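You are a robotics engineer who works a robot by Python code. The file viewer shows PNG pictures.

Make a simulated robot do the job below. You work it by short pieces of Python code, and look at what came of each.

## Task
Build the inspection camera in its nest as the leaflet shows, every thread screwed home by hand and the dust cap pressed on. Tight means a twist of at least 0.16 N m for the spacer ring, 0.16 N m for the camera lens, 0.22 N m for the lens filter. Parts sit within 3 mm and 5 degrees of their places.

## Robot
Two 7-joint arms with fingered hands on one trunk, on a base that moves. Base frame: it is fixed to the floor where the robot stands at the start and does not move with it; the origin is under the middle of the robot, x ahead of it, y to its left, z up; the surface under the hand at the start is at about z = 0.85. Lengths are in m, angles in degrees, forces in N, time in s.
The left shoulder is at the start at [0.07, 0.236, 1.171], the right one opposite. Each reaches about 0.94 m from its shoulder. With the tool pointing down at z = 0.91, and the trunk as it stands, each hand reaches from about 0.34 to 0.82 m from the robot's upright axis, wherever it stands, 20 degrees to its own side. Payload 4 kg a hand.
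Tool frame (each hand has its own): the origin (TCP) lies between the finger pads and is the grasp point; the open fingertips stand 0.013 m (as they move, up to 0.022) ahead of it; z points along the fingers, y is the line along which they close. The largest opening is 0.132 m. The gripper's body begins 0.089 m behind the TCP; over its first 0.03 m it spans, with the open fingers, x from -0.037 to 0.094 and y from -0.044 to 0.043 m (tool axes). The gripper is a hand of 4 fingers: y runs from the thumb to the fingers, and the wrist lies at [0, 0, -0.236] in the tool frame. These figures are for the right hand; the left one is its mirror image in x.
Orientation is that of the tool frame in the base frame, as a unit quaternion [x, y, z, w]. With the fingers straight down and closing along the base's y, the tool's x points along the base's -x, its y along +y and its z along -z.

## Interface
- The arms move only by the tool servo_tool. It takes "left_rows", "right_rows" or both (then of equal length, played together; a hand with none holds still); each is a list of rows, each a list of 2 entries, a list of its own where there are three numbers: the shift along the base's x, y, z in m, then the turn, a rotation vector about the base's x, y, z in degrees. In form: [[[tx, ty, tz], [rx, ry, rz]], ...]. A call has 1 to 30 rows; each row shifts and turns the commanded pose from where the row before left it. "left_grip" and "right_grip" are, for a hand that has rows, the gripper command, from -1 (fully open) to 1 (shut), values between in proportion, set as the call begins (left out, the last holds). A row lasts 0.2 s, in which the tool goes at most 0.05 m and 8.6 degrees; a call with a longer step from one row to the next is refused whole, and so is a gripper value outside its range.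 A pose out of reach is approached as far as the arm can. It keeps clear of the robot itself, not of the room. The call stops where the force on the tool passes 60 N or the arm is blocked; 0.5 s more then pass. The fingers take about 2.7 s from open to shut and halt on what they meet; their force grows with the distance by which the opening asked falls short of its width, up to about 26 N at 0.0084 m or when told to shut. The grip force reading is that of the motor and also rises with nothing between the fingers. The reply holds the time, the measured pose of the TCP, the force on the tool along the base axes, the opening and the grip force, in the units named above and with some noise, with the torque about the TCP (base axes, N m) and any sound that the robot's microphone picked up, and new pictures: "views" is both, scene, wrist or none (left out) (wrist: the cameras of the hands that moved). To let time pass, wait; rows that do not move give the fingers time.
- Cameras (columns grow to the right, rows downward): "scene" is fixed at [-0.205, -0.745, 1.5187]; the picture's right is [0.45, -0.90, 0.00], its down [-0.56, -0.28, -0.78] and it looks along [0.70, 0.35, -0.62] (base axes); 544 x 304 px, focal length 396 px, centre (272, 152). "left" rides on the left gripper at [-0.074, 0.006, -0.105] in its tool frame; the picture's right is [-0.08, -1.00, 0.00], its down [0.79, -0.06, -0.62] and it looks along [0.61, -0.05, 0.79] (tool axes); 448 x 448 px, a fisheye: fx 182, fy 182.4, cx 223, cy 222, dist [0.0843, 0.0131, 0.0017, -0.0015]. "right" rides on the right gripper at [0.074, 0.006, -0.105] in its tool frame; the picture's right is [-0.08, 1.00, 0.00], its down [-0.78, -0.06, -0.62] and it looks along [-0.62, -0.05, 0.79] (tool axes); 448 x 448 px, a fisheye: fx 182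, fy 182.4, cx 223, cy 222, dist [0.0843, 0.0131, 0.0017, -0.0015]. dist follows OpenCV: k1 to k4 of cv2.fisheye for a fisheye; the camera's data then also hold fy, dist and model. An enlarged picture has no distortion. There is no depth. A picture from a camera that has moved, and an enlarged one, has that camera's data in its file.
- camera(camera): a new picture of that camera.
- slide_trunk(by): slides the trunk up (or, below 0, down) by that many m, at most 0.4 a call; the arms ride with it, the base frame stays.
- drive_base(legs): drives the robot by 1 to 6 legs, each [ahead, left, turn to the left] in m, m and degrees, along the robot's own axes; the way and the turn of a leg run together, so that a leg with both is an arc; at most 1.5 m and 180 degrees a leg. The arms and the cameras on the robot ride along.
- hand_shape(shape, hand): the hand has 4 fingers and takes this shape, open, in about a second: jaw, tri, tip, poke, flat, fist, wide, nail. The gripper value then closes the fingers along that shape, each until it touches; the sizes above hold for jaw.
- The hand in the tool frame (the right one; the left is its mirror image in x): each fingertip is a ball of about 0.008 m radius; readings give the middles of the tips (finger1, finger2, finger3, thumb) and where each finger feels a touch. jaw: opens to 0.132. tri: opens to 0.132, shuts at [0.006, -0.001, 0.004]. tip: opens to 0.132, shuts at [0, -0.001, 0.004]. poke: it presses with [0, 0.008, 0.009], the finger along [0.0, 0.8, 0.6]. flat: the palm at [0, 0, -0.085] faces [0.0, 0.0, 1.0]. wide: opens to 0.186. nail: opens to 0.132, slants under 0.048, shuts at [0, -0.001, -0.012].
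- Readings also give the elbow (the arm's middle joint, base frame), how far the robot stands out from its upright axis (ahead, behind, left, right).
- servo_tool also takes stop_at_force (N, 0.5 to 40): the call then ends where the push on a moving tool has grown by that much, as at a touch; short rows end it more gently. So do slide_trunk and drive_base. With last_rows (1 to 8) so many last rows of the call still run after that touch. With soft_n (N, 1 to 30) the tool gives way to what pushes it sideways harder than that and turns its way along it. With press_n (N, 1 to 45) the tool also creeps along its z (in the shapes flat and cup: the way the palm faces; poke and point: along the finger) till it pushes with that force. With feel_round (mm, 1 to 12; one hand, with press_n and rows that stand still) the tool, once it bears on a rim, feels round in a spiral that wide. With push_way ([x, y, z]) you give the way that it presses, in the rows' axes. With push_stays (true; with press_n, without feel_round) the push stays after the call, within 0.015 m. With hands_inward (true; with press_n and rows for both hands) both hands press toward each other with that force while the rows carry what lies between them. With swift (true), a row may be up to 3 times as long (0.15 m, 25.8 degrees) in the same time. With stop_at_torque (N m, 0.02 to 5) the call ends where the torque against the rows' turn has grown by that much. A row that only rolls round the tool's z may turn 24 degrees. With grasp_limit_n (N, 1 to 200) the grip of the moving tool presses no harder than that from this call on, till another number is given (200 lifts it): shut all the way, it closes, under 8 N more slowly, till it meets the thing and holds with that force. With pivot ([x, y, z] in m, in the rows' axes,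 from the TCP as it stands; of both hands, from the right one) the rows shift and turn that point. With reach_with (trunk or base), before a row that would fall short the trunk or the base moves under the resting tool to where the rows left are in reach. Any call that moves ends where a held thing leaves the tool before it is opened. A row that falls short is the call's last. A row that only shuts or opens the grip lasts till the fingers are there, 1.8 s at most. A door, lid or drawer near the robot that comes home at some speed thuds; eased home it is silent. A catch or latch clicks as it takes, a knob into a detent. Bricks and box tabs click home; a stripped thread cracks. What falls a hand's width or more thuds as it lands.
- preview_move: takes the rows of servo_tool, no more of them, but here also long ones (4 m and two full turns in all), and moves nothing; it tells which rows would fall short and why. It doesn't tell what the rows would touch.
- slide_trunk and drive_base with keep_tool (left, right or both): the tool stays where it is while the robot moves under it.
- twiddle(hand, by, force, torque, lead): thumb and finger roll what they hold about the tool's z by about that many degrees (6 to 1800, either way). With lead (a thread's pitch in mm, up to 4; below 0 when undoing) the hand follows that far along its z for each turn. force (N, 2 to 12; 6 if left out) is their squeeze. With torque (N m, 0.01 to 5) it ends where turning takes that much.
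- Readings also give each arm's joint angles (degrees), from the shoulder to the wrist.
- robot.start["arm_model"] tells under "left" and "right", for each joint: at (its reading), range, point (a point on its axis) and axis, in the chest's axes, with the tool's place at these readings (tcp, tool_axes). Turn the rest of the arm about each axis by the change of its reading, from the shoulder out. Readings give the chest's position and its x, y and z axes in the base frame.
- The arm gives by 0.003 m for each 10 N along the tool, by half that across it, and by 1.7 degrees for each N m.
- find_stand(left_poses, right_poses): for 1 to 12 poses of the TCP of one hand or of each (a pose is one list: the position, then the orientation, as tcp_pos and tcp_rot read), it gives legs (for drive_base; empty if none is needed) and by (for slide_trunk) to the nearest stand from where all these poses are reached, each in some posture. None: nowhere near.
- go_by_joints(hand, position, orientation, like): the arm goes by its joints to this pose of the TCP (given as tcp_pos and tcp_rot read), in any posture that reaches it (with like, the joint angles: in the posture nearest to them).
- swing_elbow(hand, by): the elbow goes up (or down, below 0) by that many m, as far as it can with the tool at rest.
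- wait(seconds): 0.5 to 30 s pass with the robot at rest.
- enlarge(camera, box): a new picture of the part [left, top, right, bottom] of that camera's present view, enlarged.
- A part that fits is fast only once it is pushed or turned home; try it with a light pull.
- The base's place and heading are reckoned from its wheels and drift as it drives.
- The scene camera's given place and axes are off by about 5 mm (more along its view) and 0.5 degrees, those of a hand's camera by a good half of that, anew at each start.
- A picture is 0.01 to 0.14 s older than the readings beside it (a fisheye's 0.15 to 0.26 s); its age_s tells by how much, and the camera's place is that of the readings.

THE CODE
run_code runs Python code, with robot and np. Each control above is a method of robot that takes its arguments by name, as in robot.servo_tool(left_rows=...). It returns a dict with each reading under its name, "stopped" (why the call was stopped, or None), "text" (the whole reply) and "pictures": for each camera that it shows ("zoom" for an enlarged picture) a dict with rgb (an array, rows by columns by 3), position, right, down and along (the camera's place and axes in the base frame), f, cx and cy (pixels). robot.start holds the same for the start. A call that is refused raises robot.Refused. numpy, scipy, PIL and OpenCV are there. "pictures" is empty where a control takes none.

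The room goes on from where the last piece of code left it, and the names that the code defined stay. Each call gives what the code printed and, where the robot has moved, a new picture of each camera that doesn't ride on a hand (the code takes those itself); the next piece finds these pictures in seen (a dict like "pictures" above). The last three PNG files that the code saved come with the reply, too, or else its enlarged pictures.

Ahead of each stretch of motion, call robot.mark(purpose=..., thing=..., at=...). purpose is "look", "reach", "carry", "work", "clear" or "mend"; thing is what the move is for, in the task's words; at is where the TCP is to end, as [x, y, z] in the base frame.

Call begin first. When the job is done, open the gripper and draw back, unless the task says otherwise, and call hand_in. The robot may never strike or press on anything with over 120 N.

Request:
begin()

```text
The code runs in /workdir/runs/start0.
time: 0.0
left_tcp_pos: [0.5571, -0.0663, 1.1203]
left_tcp_rot: [0.001, 1.0, 0.001, -0.002]
left_ft_force: [0.7, -0.1, 0.9]
left_wrist_torque: [-0.01, -0.01, -0.02]
left_opening: 0.1318
left_grip_force: 0.0
left_shape: jaw
left_fingertips: [[-0.0226, 0.074, 0.0049], [0.0, 0.074, 0.0045], [0.0232, 0.0743, 0.0046], [-0.0003, -0.0762, 0.0038]]
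left_joint angles: [134.1, -14.4, -122.5, 55.7, -83.2, 58.9, -119.5]
left_elbow: [0.3219, 0.1226, 1.3886]
right_tcp_pos: [0.3523, -0.5183, 1.168]
right_tcp_rot: [0.0, 1.0, 0.001, -0.001]
right_ft_force: [-0.1, 0.3, -0.2]
right_wrist_torque: [-0.01, 0.02, -0.04]
right_opening: 0.1319
right_grip_force: 0.1
right_shape: jaw
right_fingertips: [[0.0229, 0.0742, 0.0048], [0.0004, 0.0739, 0.0051], [-0.0232, 0.0746, 0.0051], [0.0002, -0.0747, 0.0037]]
right_joint angles: [8.5, 143.0, -5.5, 101.1, -83.8, 52.4, 7.3]
right_elbow: [0.0586, -0.4464, 1.4472]
trunk travel left (down, up): [-0.65, 0.29]
robot x, y, heading: [0.0027, 0.0015, -0.0]
stands out: [0.657, 0.288, 0.303, 0.606]
chest position: [0.0025, -0.002, 1.1703]
chest axes: [[1.0, 0.0, -0.0028], [0.0, 1.0, 0.0021], [0.0028, -0.0021, 1.0]]
at 0 s; pictures: scene
```

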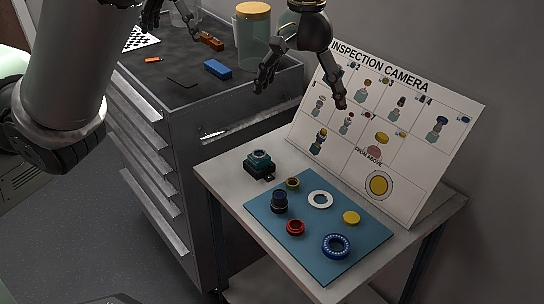

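```python
print(robot.start.keys())
from PIL import Image
def sv(p,name):
    Image.fromarray(p['rgb']).save(name)
r=robot.enlarge(camera='scene',box=[290,30,490,230]);p=r['pictures']['zoom'];print(p['rgb'].shape,{k:v for k,v in p.items() if k!='rgb'});sv(p,'a.png')
r=robot.enlarge(camera='scene',box=[230,140,400,290]);sv(r['pictures']['zoom'],'b.png')
r=robot.camera(camera='right');print(r['text']);p=r['pictures']['right'];sv(p,'c.png');print({k:v for k,v in p.items() if k!='rgb'})
```

```text
dict_keys(['stopped', 'text', 'time', 'left_tcp_pos', 'left_tcp_rot', 'left_ft_force', 'left_wrist_torque', 'left_opening', 'left_grip_force', 'left_shape', 'left_fingertips', 'left_joint angles', 'left_elbow', 'right_tcp_pos', 'right_tcp_rot', 'right_ft_force', 'right_wrist_torque', 'right_opening', 'right_grip_force', 'right_shape', 'right_fingertips', 'right_joint angles', 'right_elbow', 'trunk travel left (down, up)', 'robot x, y, heading', 'stands out', 'chest position', 'chest axes', 'pictures', 'arm_model'])
(304, 544, 3) {'position': array([-0.205 , -0.745 ,  1.5187]), 'right': array([ 0.4453, -0.8954,  0.    ]), 'down': array([-0.5553, -0.2762, -0.7845]), 'along': array([ 0.7024,  0.3493, -0.6202]), 'f': 601.1, 'cx': 130.6, 'cy': 185.4, 'age_s': 0.042}
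taken
{'position': array([ 0.2787, -0.5125,  1.2751]), 'right': array([7.820e-02, 9.969e-01, 7.000e-04]), 'down': array([ 0.7845, -0.0619,  0.617 ]), 'along': array([ 0.6152, -0.0477, -0.787 ]), 'f': 182.0, 'cx': 223.0, 'cy': 222.0, 'fy': 182.4, 'dist': array([ 0.0843,  0.0131,  0.0017, -0.0015]), 'model': 'fisheye', 'age_s': 0.209}
at 0 s; pictures: a.png, b.png, c.png
```

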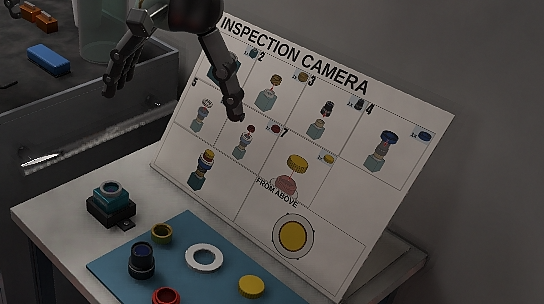

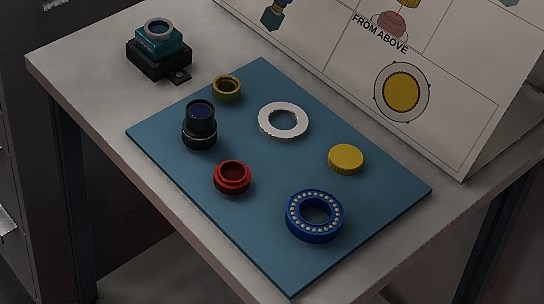

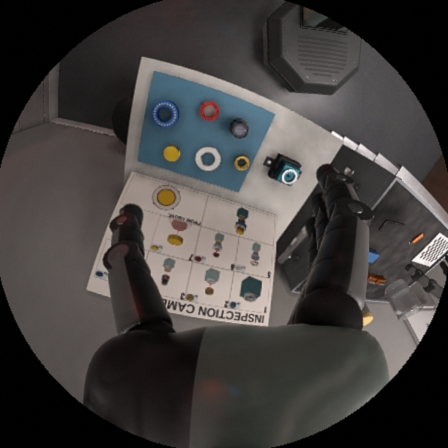

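```python
def en(cam,box,name=None):
    r=robot.enlarge(camera=cam,box=box);p=r['pictures']['zoom']
    if name: sv(p,name)
    return p
def big(p,name,s=2,rot=False):
    im=Image.fromarray(p['rgb']); 
    if rot: im=im.rotate(180)
    im.resize((im.width*s,im.height*s),Image.LANCZOS).save(name)
big(en('scene',[310,50,410,106]),'a.png')
big(en('scene',[385,80,485,156]),'b.png')
big(en('scene',[295,90,400,170]),'c.png')
```

```text
at 0 s; pictures: a.png, b.png, c.png
```

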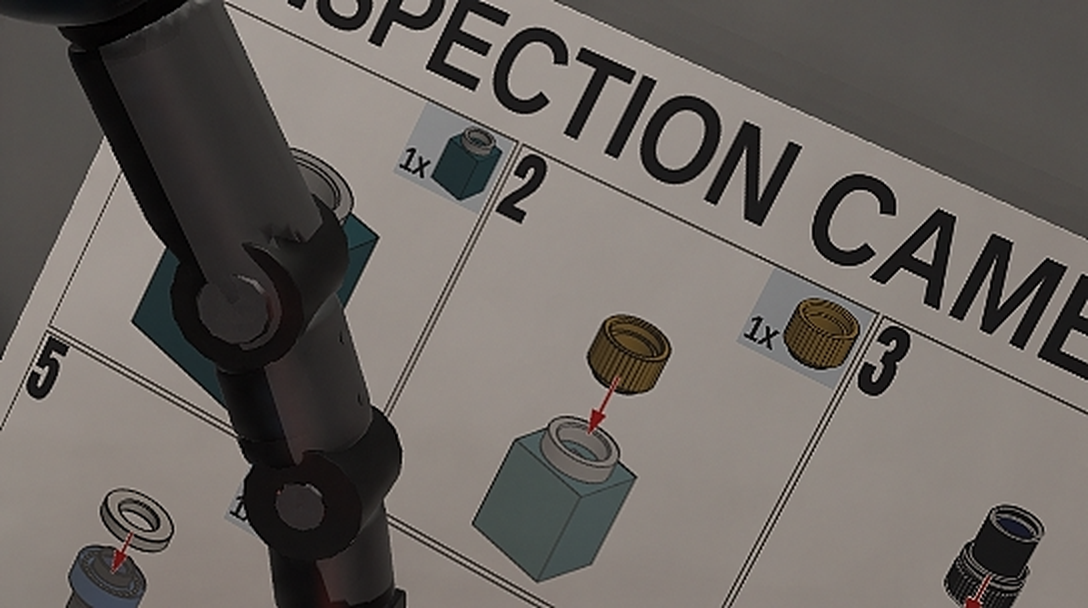

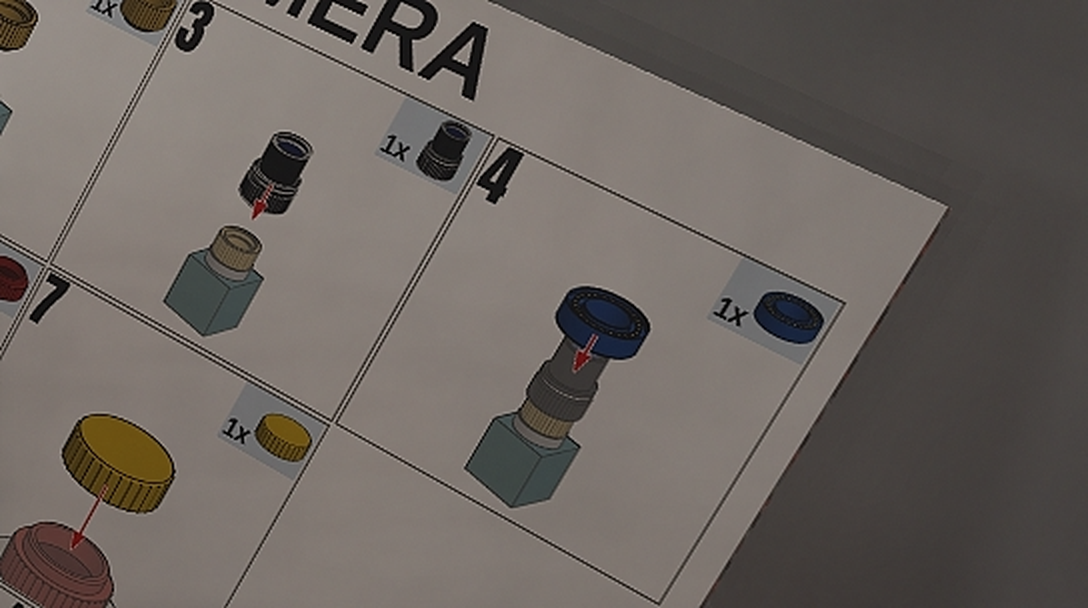

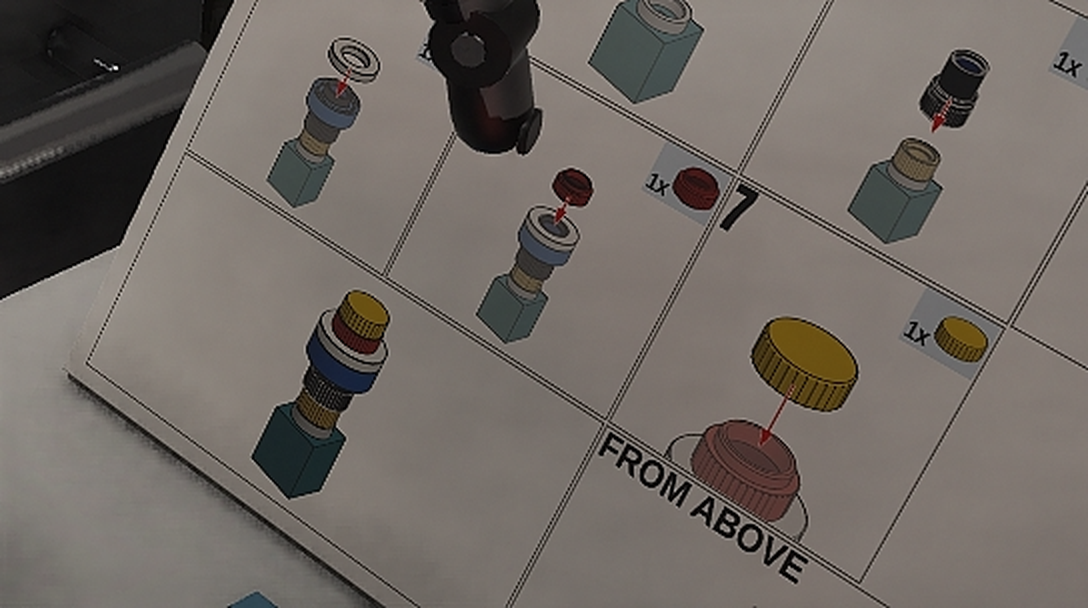

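```python
big(en('right',[180,230,280,330]),'a.png',2,True)
big(en('right',[90,215,200,325]),'b.png',2,True)
big(en('right',[140,165,270,275]),'c.png',2,True)
```

```text
at 0 s; pictures: a.png, b.png, c.png
```

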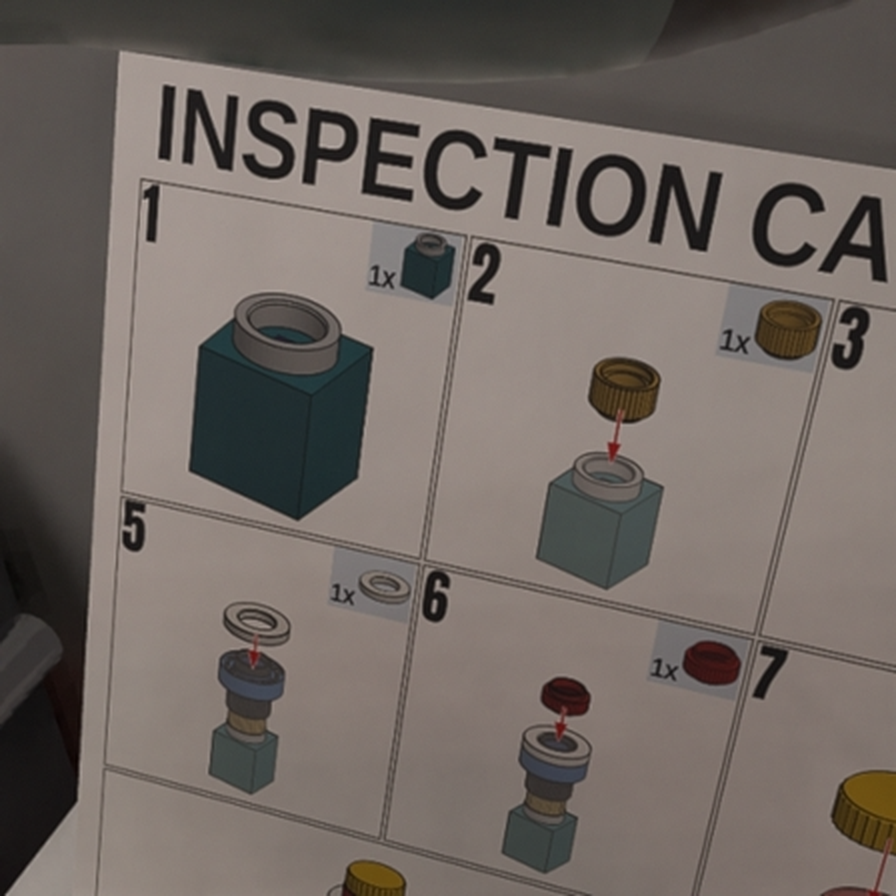

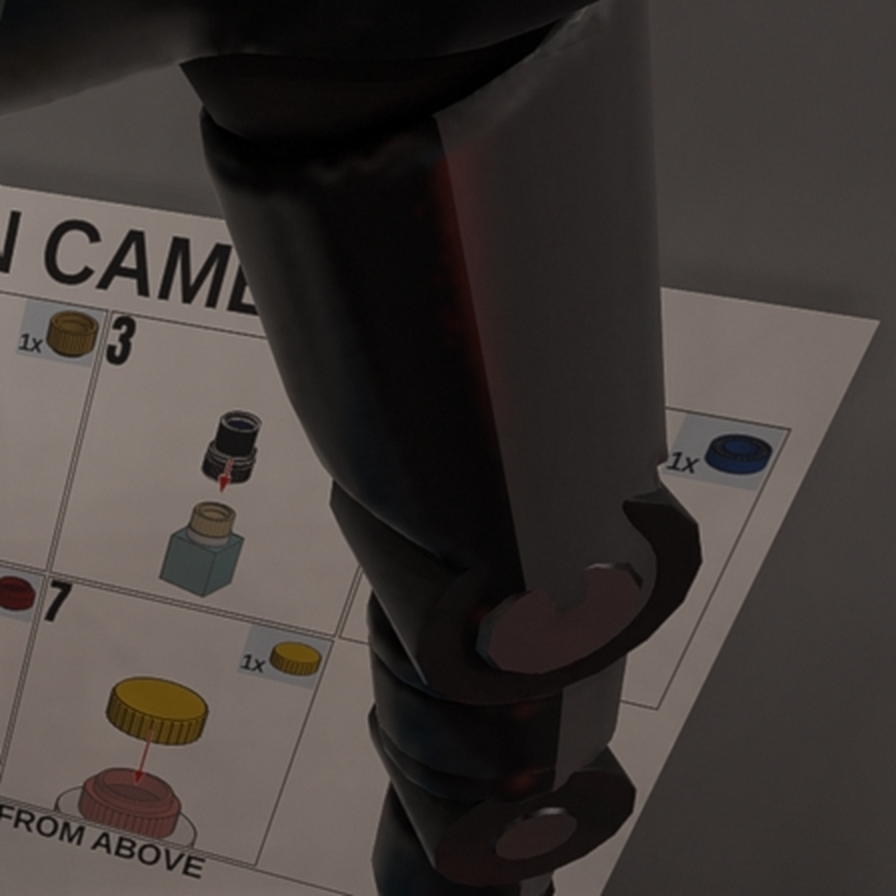

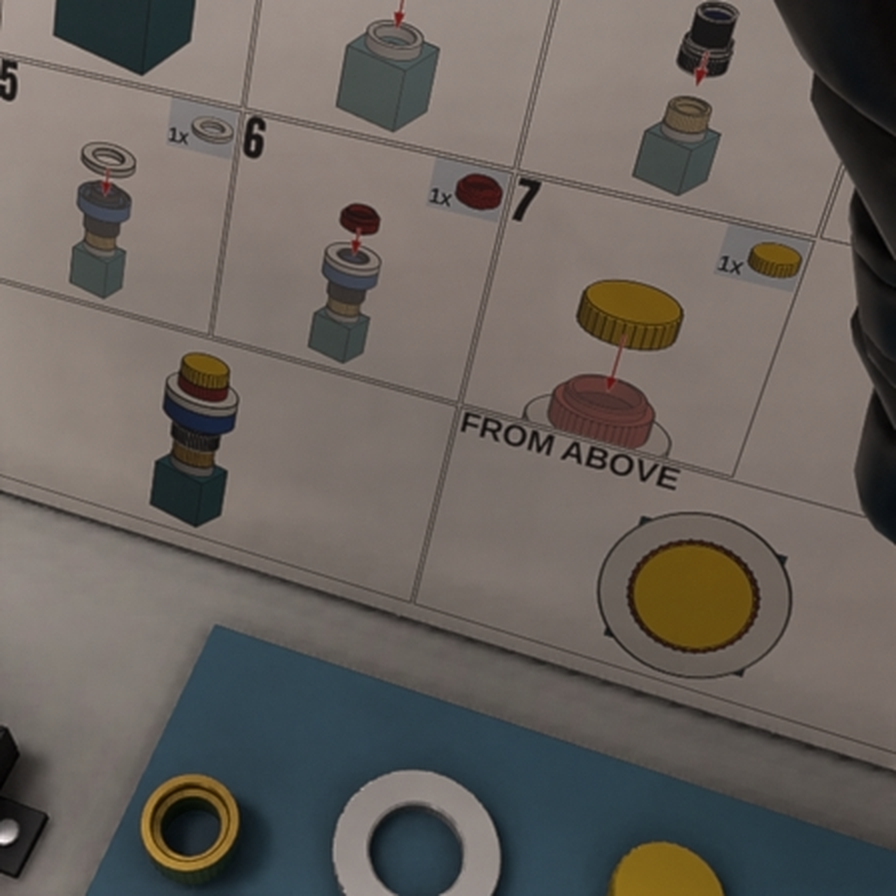

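```python
Z={}
Z['r_all']=en('right',[140,85,310,200]); big(Z['r_all'],'a.png',2)
Z['s_1']=en('scene',[235,143,325,194]); big(Z['s_1'],'b.png',2)
Z['s_2']=en('scene',[262,172,372,262]); big(Z['s_2'],'c.png',2)
for k in Z: print(k,{a:b for a,b in Z[k].items() if a!='rgb'})
```

```text
r_all {'position': array([ 0.2787, -0.5125,  1.2751]), 'right': array([7.820e-02, 9.969e-01, 7.000e-04]), 'down': array([ 0.7845, -0.0619,  0.617 ]), 'along': array([ 0.6152, -0.0477, -0.787 ]), 'f': 387.4, 'cx': 217.9, 'cy': 428.0, 'age_s': 0.209}
s_1 {'position': array([-0.205 , -0.745 ,  1.5187]), 'right': array([ 0.4453, -0.8954,  0.    ]), 'down': array([-0.5553, -0.2762, -0.7845]), 'along': array([ 0.7024,  0.3493, -0.6202]), 'f': 2357.4, 'cx': 224.3, 'cy': 53.6, 'age_s': 0.042}
s_2 {'position': array([-0.205 , -0.745 ,  1.5187]), 'right': array([ 0.4453, -0.8954,  0.    ]), 'down': array([-0.5553, -0.2762, -0.7845]), 'along': array([ 0.7024,  0.3493, -0.6202]), 'f': 1335.9, 'cx': 120.0, 'cy': -67.6, 'age_s': 0.042}
at 0 s; pictures: a.png, b.png, c.png
```

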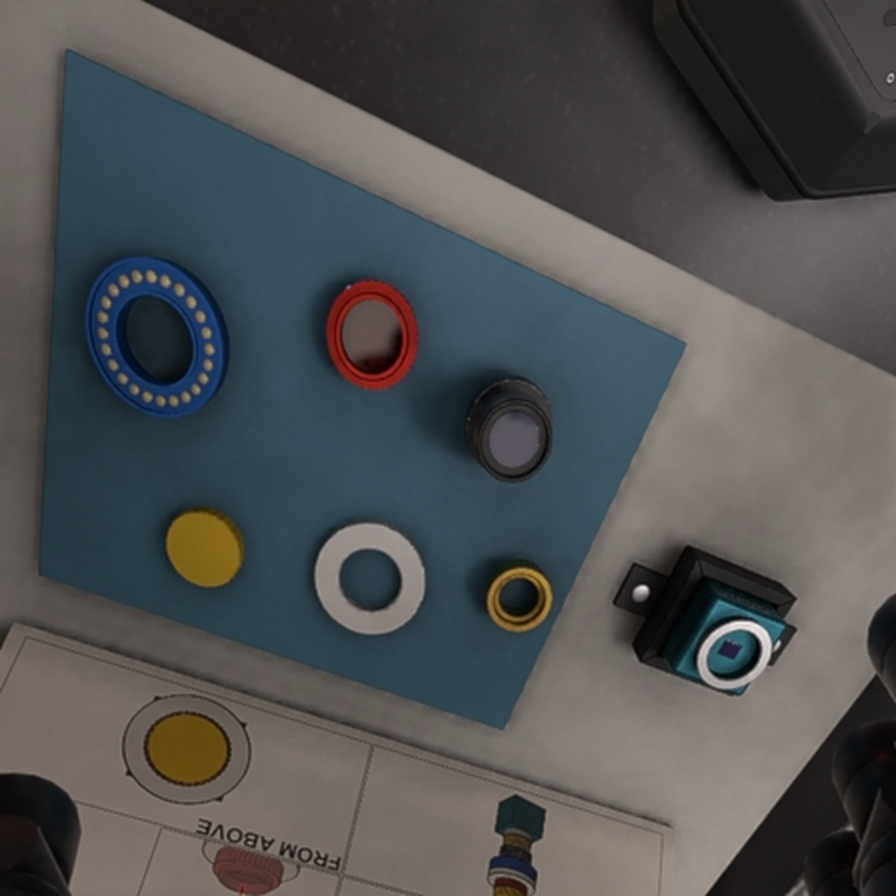

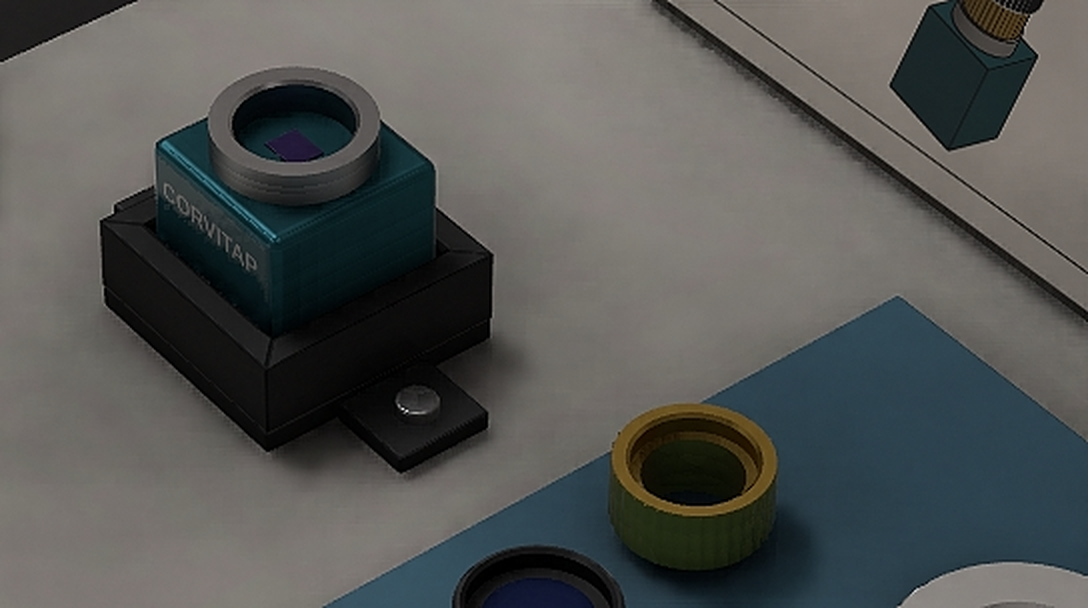

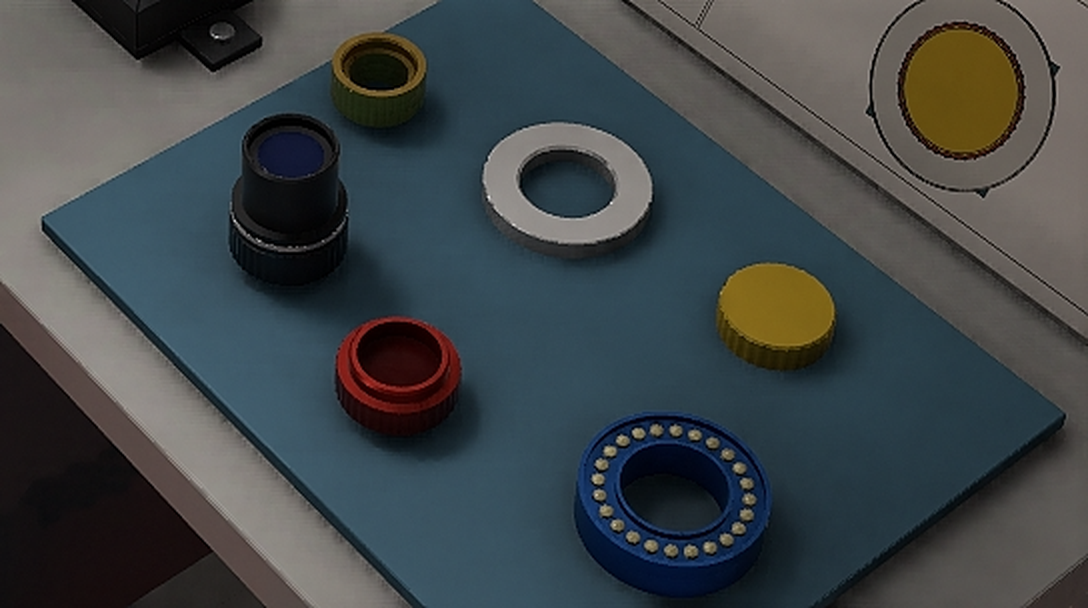

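```python
import cv2
from scipy.spatial.transform import Rotation as R
def ray(p,u,v):
    d=p['along']+p['right']*(u-p['cx'])/p['f']+p['down']*(v-p['cy'])/p['f']
    return np.array(p['position']),d/np.linalg.norm(d)
def proj(p,X):
    d=np.atleast_2d(X)-p['position']
    z=d@p['along']
    return np.stack([p['cx']+p['f']*(d@p['right'])/z,p['cy']+p['f']*(d@p['down'])/z],1)
def tri(rays):
    A=np.zeros((3,3));b=np.zeros(3)
    for o,d in rays:
        M=np.eye(3)-np.outer(d,d);A+=M;b+=M@o
    X=np.linalg.solve(A,b)
    return X,[np.linalg.norm(np.cross(X-o,d)) for o,d in rays]
def onz(p,u,v,z):
    o,d=ray(p,u,v);return o+d*(z-o[2])/d[2]
h=lambda a:(a-0.5)/2
pts={'body':((734,654),'s_1',(294,122)),'spacer':((519,599),'s_1',(694,459)),'lens':((514,438),'s_2',(291,147)),'white':((370,578),'s_2',(568,183)),
'cap':((203,548),'s_2',(776,304)),'red':((371,335),'s_2',(399,353)),'blue':((153,336),'s_2',(674,488)),
'matA':((686,345),'s_2',(42,218)),'matB':((505,729),'s_1',(898,296)),'matC':((40,574),'s_2',(1064,417)),'bolt':((641,593),'s_1',(418,399))}
P0={}
for k,(a,s,b) in pts.items():
    X,e=tri([ray(Z['r_all'],h(a[0]),h(a[1])),ray(Z[s],h(b[0]),h(b[1]))]);P0[k]=X;print(k,X.round(4),np.round(e,4))
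r=robot.camera(camera='left');big(r['pictures']['left'],'a.png')
```

```text
body [ 0.4367 -0.389   0.9361] [0.0023 0.0023]
spacer [ 0.4175 -0.4851  0.8995] [0.0029 0.0029]
lens [ 0.3414 -0.4882  0.9287] [0.0025 0.0025]
white [ 0.4075 -0.5584  0.8836] [0.0035 0.0035]
cap [ 0.3864 -0.6375  0.8836] [0.0028 0.0028]
red [ 0.3051 -0.5428  0.8966] [0.0022 0.0022]
blue [ 0.2991 -0.6337  0.8891] [0.0024 0.0024]
matA [ 0.3194 -0.41    0.8817] [0.0011 0.0011]
matB [ 0.5012 -0.4934  0.8791] [0.0043 0.0043]
matC [ 0.3967 -0.7301  0.8671] [0.0021 0.0021]
bolt [ 0.4239 -0.4224  0.8857] [0.0026 0.0026]
at 0 s; pictures: a.png
```

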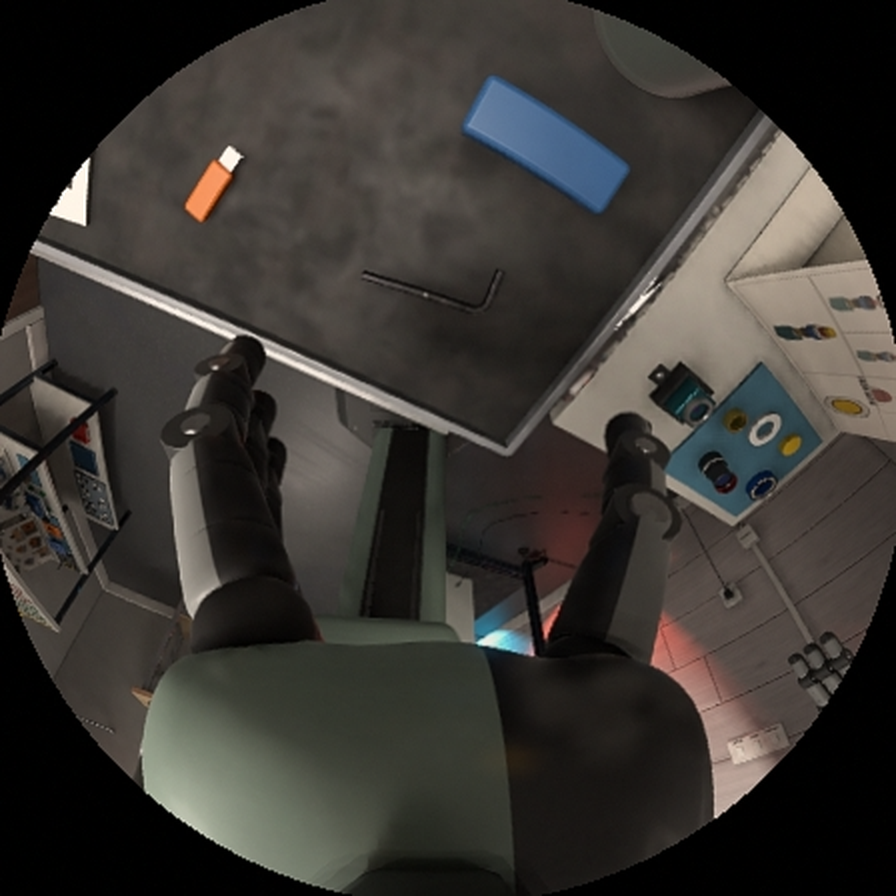

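```python
Z['l_all']=en('left',[315,170,425,280]); big(Z['l_all'],'a.png',2)
Z['s_3']=en('scene',[250,180,340,240]); big(Z['s_3'],'b.png',2)
Z['s_4']=en('scene',[285,208,375,262]); big(Z['s_4'],'c.png',2)
print(Z['l_all']['f'],Z['s_3']['f'],Z['s_4']['f'])
```

```text
404.3 2003.8 2226.5
at 0 s; pictures: a.png, b.png, c.png
```

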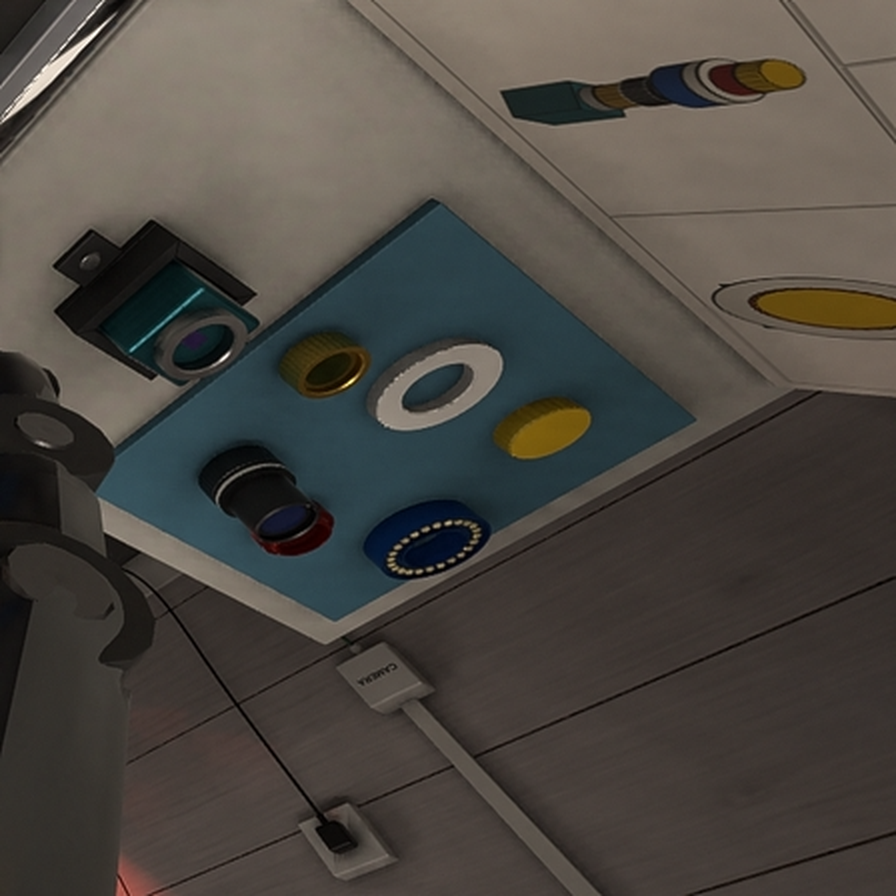

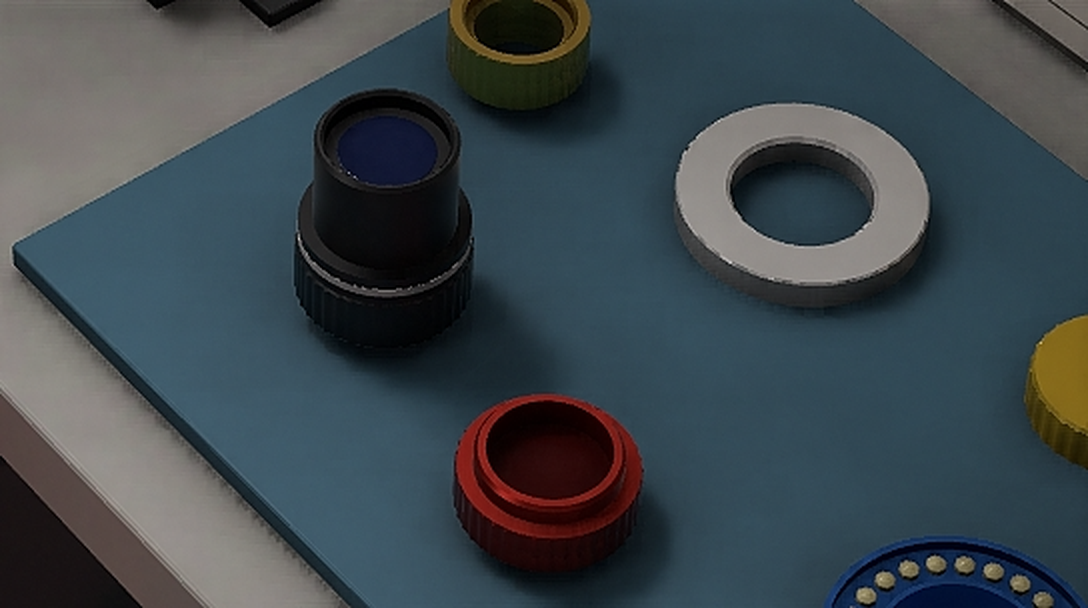

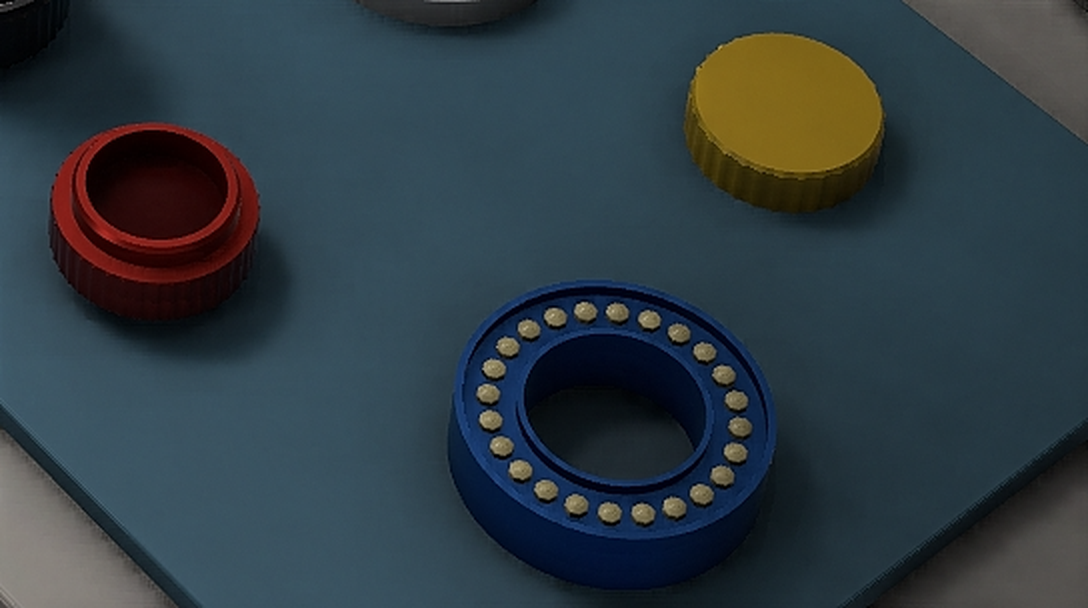

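```python
from scipy.optimize import least_squares
from scipy.ndimage import map_coordinates, gaussian_filter
Z['s_5']=en('scene',[280,240,370,291])
for k in Z: Z[k]['cam']={'r':'right','l':'left','s':'scene'}[k[0]]
def crop(p,u,v,w=20,s=12):
    im=Image.fromarray(p['rgb']).crop((int(u)-w,int(v)-w,int(u)+w,int(v)+w)).resize((2*w*s,2*w*s),Image.BICUBIC);return im
big(Z['s_5'],'a.png')
Z['r_1']=en('right',[215,125,310,200]);Z['r_1']['cam']='right';big(Z['r_1'],'b.png')
Z['l_1']=en('left',[318,175,378,235]);Z['l_1']['cam']='left';big(Z['l_1'],'c.png')
```

```text
at 0 s; pictures: a.png, b.png, c.png
```

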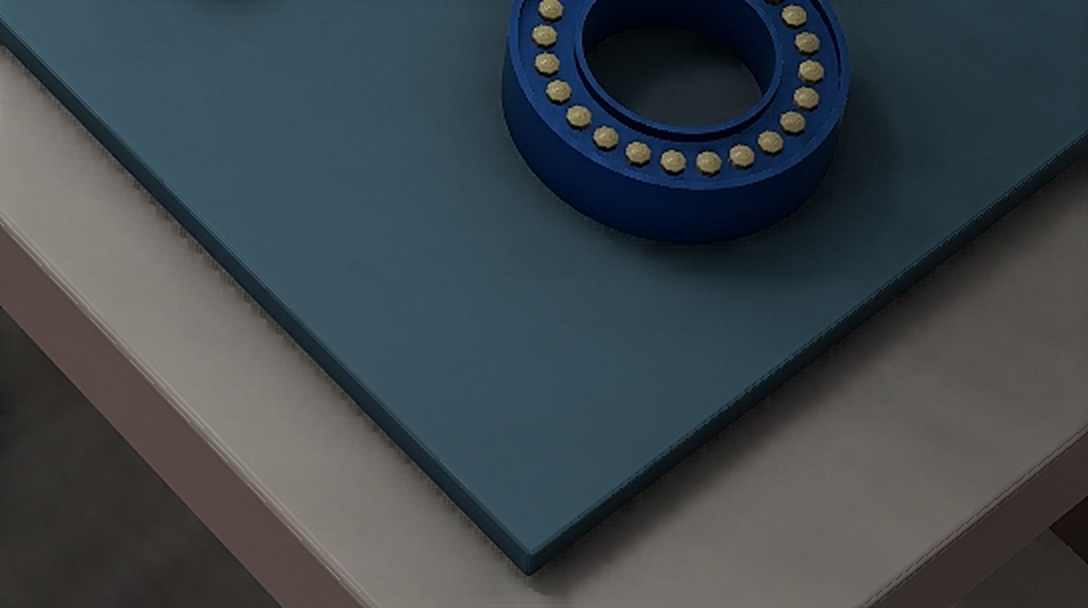

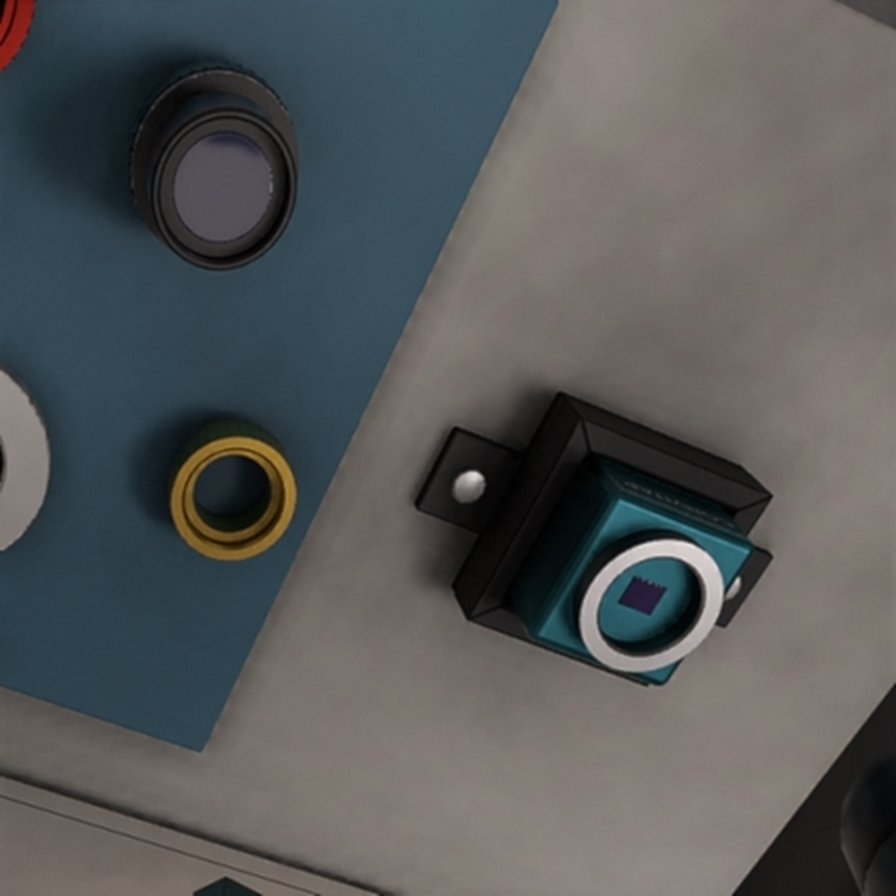

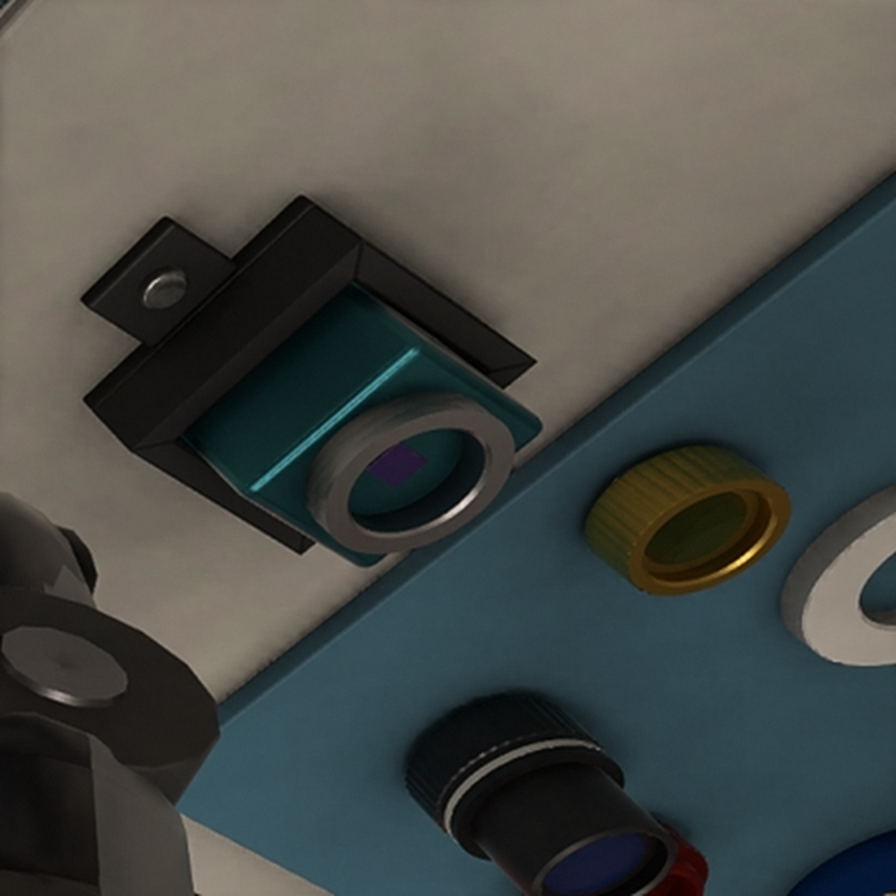

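```python
CAL={'scene':np.zeros(6),'left':np.zeros(6),'right':np.zeros(6)}
SIG={'scene':np.array([.005,.005,.008,.0087,.0087,.0087]),'left':np.array([.003,.003,.004,.005,.005,.005]),'right':np.array([.003,.003,.004,.005,.005,.005])}
def cor(p,c=None):
    if c is None: c=CAL[p['cam']]
    M=np.stack([p['right'],p['down'],p['along']],1)
    U,_,Vt=np.linalg.svd(M);M=U@Vt
    M2=M@R.from_rotvec(c[3:]).as_matrix()
    q=dict(p);q['position']=p['position']+M@c[:3];q['right'],q['down'],q['along']=M2.T
    return q
OBS=[('body','r_1',651,605),('body','s_1',294,122),('body','l_1',417,481),
('spacer','r_1',234,498),('spacer','s_1',694,459),('spacer','l_1',710,536),
('lens','r_1',225,188),('lens','s_3',388,140),('lens','l_all',287,524),
('white','r_all',370,578),('white','s_3',803,192),('white','l_all',440,386),
('cap','r_all',203,549),('cap','s_4',788,103),('cap','l_all',550,431),
('red','r_all',371,336),('red','s_4',158,186),
('blue','r_all',153,337),('blue','s_4',615,409),('blue','l_all',434,549),
('matA','r_all',686,345),('matA','s_3',14,246),
('matB','r_1',203,751),('matB','s_1',898,296),('matB','l_all',441,204),
('matC','r_all',40,574),('matC','s_2',1064,417),('matC','l_all',697,419),
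('matD','r_all',66,49),('matD','s_5',531,553),('matD','l_all',338,622),
('sensor','r_1',643,596),('sensor','s_1',295,146),('sensor','l_1',398,464),
('bolt','r_1',469,486),('bolt','s_1',418,400)]
names=sorted(set(o[0] for o in OBS))
P0['matD']=np.array([.22,-.65,.875]);P0['sensor']=P0['body']-[0,0,.006]
def res(x):
    cal={k:x[6*i:6*i+6] for i,k in enumerate(CAL)}
    P={n:x[18+3*i:21+3*i] for i,n in enumerate(names)}
    out=[]
    for n,im,u,v in OBS:
        p=cor(Z[im],cal[Z[im]['cam']]);out+=list((proj(p,P[n])[0]-[h(u),h(v)])/0.7)
    for k in cal: out+=list(cal[k]/SIG[k])
    zs=np.array([P['mat'+c][2] for c in 'ABCD']);out+=list((zs-zs.mean())/0.0002)
    a,b,c,d=[P['mat'+c] for c in 'ABCD']
    out+=list((a+c-b-d)[:2]/0.0003)+[np.dot(b-a,d-a)/0.2/0.0003]
    out+=list((P['sensor']-P['body'])[:2]/0.0003)
    return np.array(out)
x0=np.concatenate([np.zeros(18)]+[P0[n] for n in names])
s=least_squares(res,x0,x_scale=0.001)
for i,k in enumerate(CAL): CAL[k]=s.x[6*i:6*i+6];print(k,(CAL[k][:3]*1000).round(1),np.degrees(CAL[k][3:]).round(2))
P={n:s.x[18+3*i:21+3*i].copy() for i,n in enumerate(names)}
C=np.linalg.inv(s.jac.T@s.jac)
for i,n in enumerate(names):print(n,P[n].round(4),np.sqrt(np.diag(C))[18+3*i:21+3*i].round(4))
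print(res(s.x)[:2*len(OBS)].round(1), s.cost)
```

```text
scene [-1.9  1.4 -5. ] [-0.55 -0.35 -0.85]
left [ 1.1  0.3 -0.9] [-0.02 -0.08  0.19]
right [1.  0.3 1.9] [ 0.05  0.09 -0.02]
blue [ 0.3004 -0.6341  0.875 ] [0.0026 0.003  0.0034]
body [ 0.4506 -0.3745  0.9062] [0.0024 0.0023 0.0031]
bolt [ 0.4335 -0.4125  0.8584] [0.0026 0.0024 0.0035]
cap [ 0.3903 -0.6375  0.869 ] [0.0026 0.003  0.0034]
lens [ 0.3456 -0.4828  0.9085] [0.0024 0.0024 0.0032]
matA [ 0.322  -0.4016  0.8585] [0.0025 0.0024 0.0034]
matB [ 0.5099 -0.488   0.8586] [0.0026 0.0026 0.0034]
matC [ 0.3981 -0.7307  0.8584] [0.0027 0.0034 0.0034]
matD [ 0.2103 -0.6444  0.8586] [0.0028 0.003  0.0034]
red [ 0.3067 -0.5409  0.8789] [0.0026 0.0026 0.0034]
sensor [ 0.4507 -0.3746  0.8997] [0.0024 0.0023 0.0031]
spacer [ 0.4249 -0.479   0.8778] [0.0025 0.0025 0.0033]
white [ 0.4129 -0.5559  0.8662] [0.0025 0.0027 0.0034]
[ 0.1  0.1  0.2  0.   0.  -0.1 -0.1  0.3  0.4 -0.1 -0.5  0.3 -0.4  0.1
 -0.8  0.1  0.7 -0.4  0.   1.6  0.2  0.3 -0.8  1.   0.6  0.6 -0.1  0.4
  0.4  0.5 -0.2  0.1 -0.1  0.   0.4  0.5 -0.4  0.5  1.4  0.4  0.2 -0.6
  0.3 -0.7 -0.6 -0.7 -0.5  0.3  0.1 -0.7 -0.6 -0.7  0.7 -1.4 -0.2 -0.
  0.5 -0.4  0.3  0.  -1.1 -0.9  0.3 -0.5 -0.   0.1  0.2 -0.   0.  -0.
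  0.   0. ] 13.578949190014574
at 0 s; pictures: none, as the robot has not moved
```

```python
def rad(im,n,u,v,z=None):
    p=cor(Z[im]);X=onz(p,h(u),h(v),P[n][2] if z is None else z);return np.linalg.norm(X[:2]-P[n][:2])*1000
def side(im,n,u,v):
    # silhouette radius: distance of ray to the vertical axis
    o,d=ray(cor(Z[im]),h(u),h(v));nn=np.cross(d,[0,0,1]);nn/=np.linalg.norm(nn);return abs(nn@(P[n]-o))*1000
def hz(im,n,u,v,r):
    o,d=ray(cor(Z[im]),h(u),h(v));oo=o[:2]-P[n][:2];a=d[:2]@d[:2];b=2*oo@d[:2];c=oo@oo-(r/1000)**2
    t=(-b-np.sqrt(b*b-4*a*c))/2/a;return ((o+t*d)[2]-0.8585)*1000
print('body out',side('s_1','body',208,125),side('s_1','body',381,120),'in',side('s_1','body',232,123),side('s_1','body',357,121),'ringbottom',hz('s_1','body',295,205,17.5),(P['body'][2]-.8585)*1000)
print('spacer out',side('s_1','spacer',610,462),side('s_1','spacer',778,462),'in',side('s_1','spacer',627,459),side('s_1','spacer',762,459),'bot',hz('s_1','spacer',692,570,16.5),(P['spacer'][2]-.8585)*1000)
print('lens barrel',side('s_3','lens',314,140),side('s_3','lens',461,140),'base',side('s_3','lens',294,275),side('s_3','lens',473,275),'shoulder',hz('s_3','lens',384,286,19),'bot',hz('s_3','lens',384,349,19),(P['lens'][2]-.8585)*1000)
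print('red',side('s_4','red',50,215),side('s_4','red',261,212),'neck',side('s_4','red',75,188),side('s_4','red',241,186),'shoulder',hz('s_4','red',155,283,20),'bot',hz('s_4','red',152,321,20),(P['red'][2]-.8585)*1000)
print('blue',side('s_4','blue',454,400),side('s_4','blue',777,420),'in',side('s_4','blue',524,402),side('s_4','blue',706,415),'bot',hz('s_4','blue',610,590,30),(P['blue'][2]-.8585)*1000)
print('white',side('s_3','white',675,188),side('s_3','white',931,200),'in',side('s_3','white',731,190),side('s_3','white',875,195),'bot',hz('s_3','white',800,306,29),(P['white'][2]-.8585)*1000)
print('cap',side('s_4','cap',690,95),side('s_4','cap',886,120),'bot',hz('s_4','cap',785,212,19),(P['cap'][2]-.8585)*1000)
Z['s_6']=en('scene',[150,30,330,170]);Z['s_6']['cam']='scene';big(Z['s_6'],'a.png')
Z['r_2']=en('right',[260,110,420,300]);Z['r_2']['cam']='right';big(Z['r_2'],'b.png')
Z['l_2']=en('left',[220,50,400,260]);Z['l_2']['cam']='left';big(Z['l_2'],'c.png')
```

```text
body out 17.831201192972202 17.93329145780693 in 12.867601701963364 12.96951216056005 ringbottom 39.97450481614495 47.676616775071736
spacer out 16.764649621345097 16.574334451388996 in 13.406619233272732 13.371360597716214 bot 4.660038775229802 19.32895927998002
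lens barrel 15.678558870729189 15.931247789471227 base 19.773806497008 19.8874742769603 shoulder 24.785669348823426 bot 4.811031337757621 49.99549387111835
red 19.905424469859355 19.577536595827716 neck 15.453821301413347 15.444154837682081 shoulder 16.576419620043747 bot 5.703453862258123 20.351578915503097
blue 28.402326384409296 28.11004879044464 in 15.998163664890745 15.918513718119119 bot 4.541124018215159 16.542218835074895
white 28.94293310357596 28.5432531492148 in 16.261269652698402 16.038181093765843 bot 1.3244843471399426 7.734348960292792
cap 18.60465978629062 18.67955686092999 bot 0.7653198655402926 10.52800337031179
at 0 s; pictures: a.png, b.png, c.png
```

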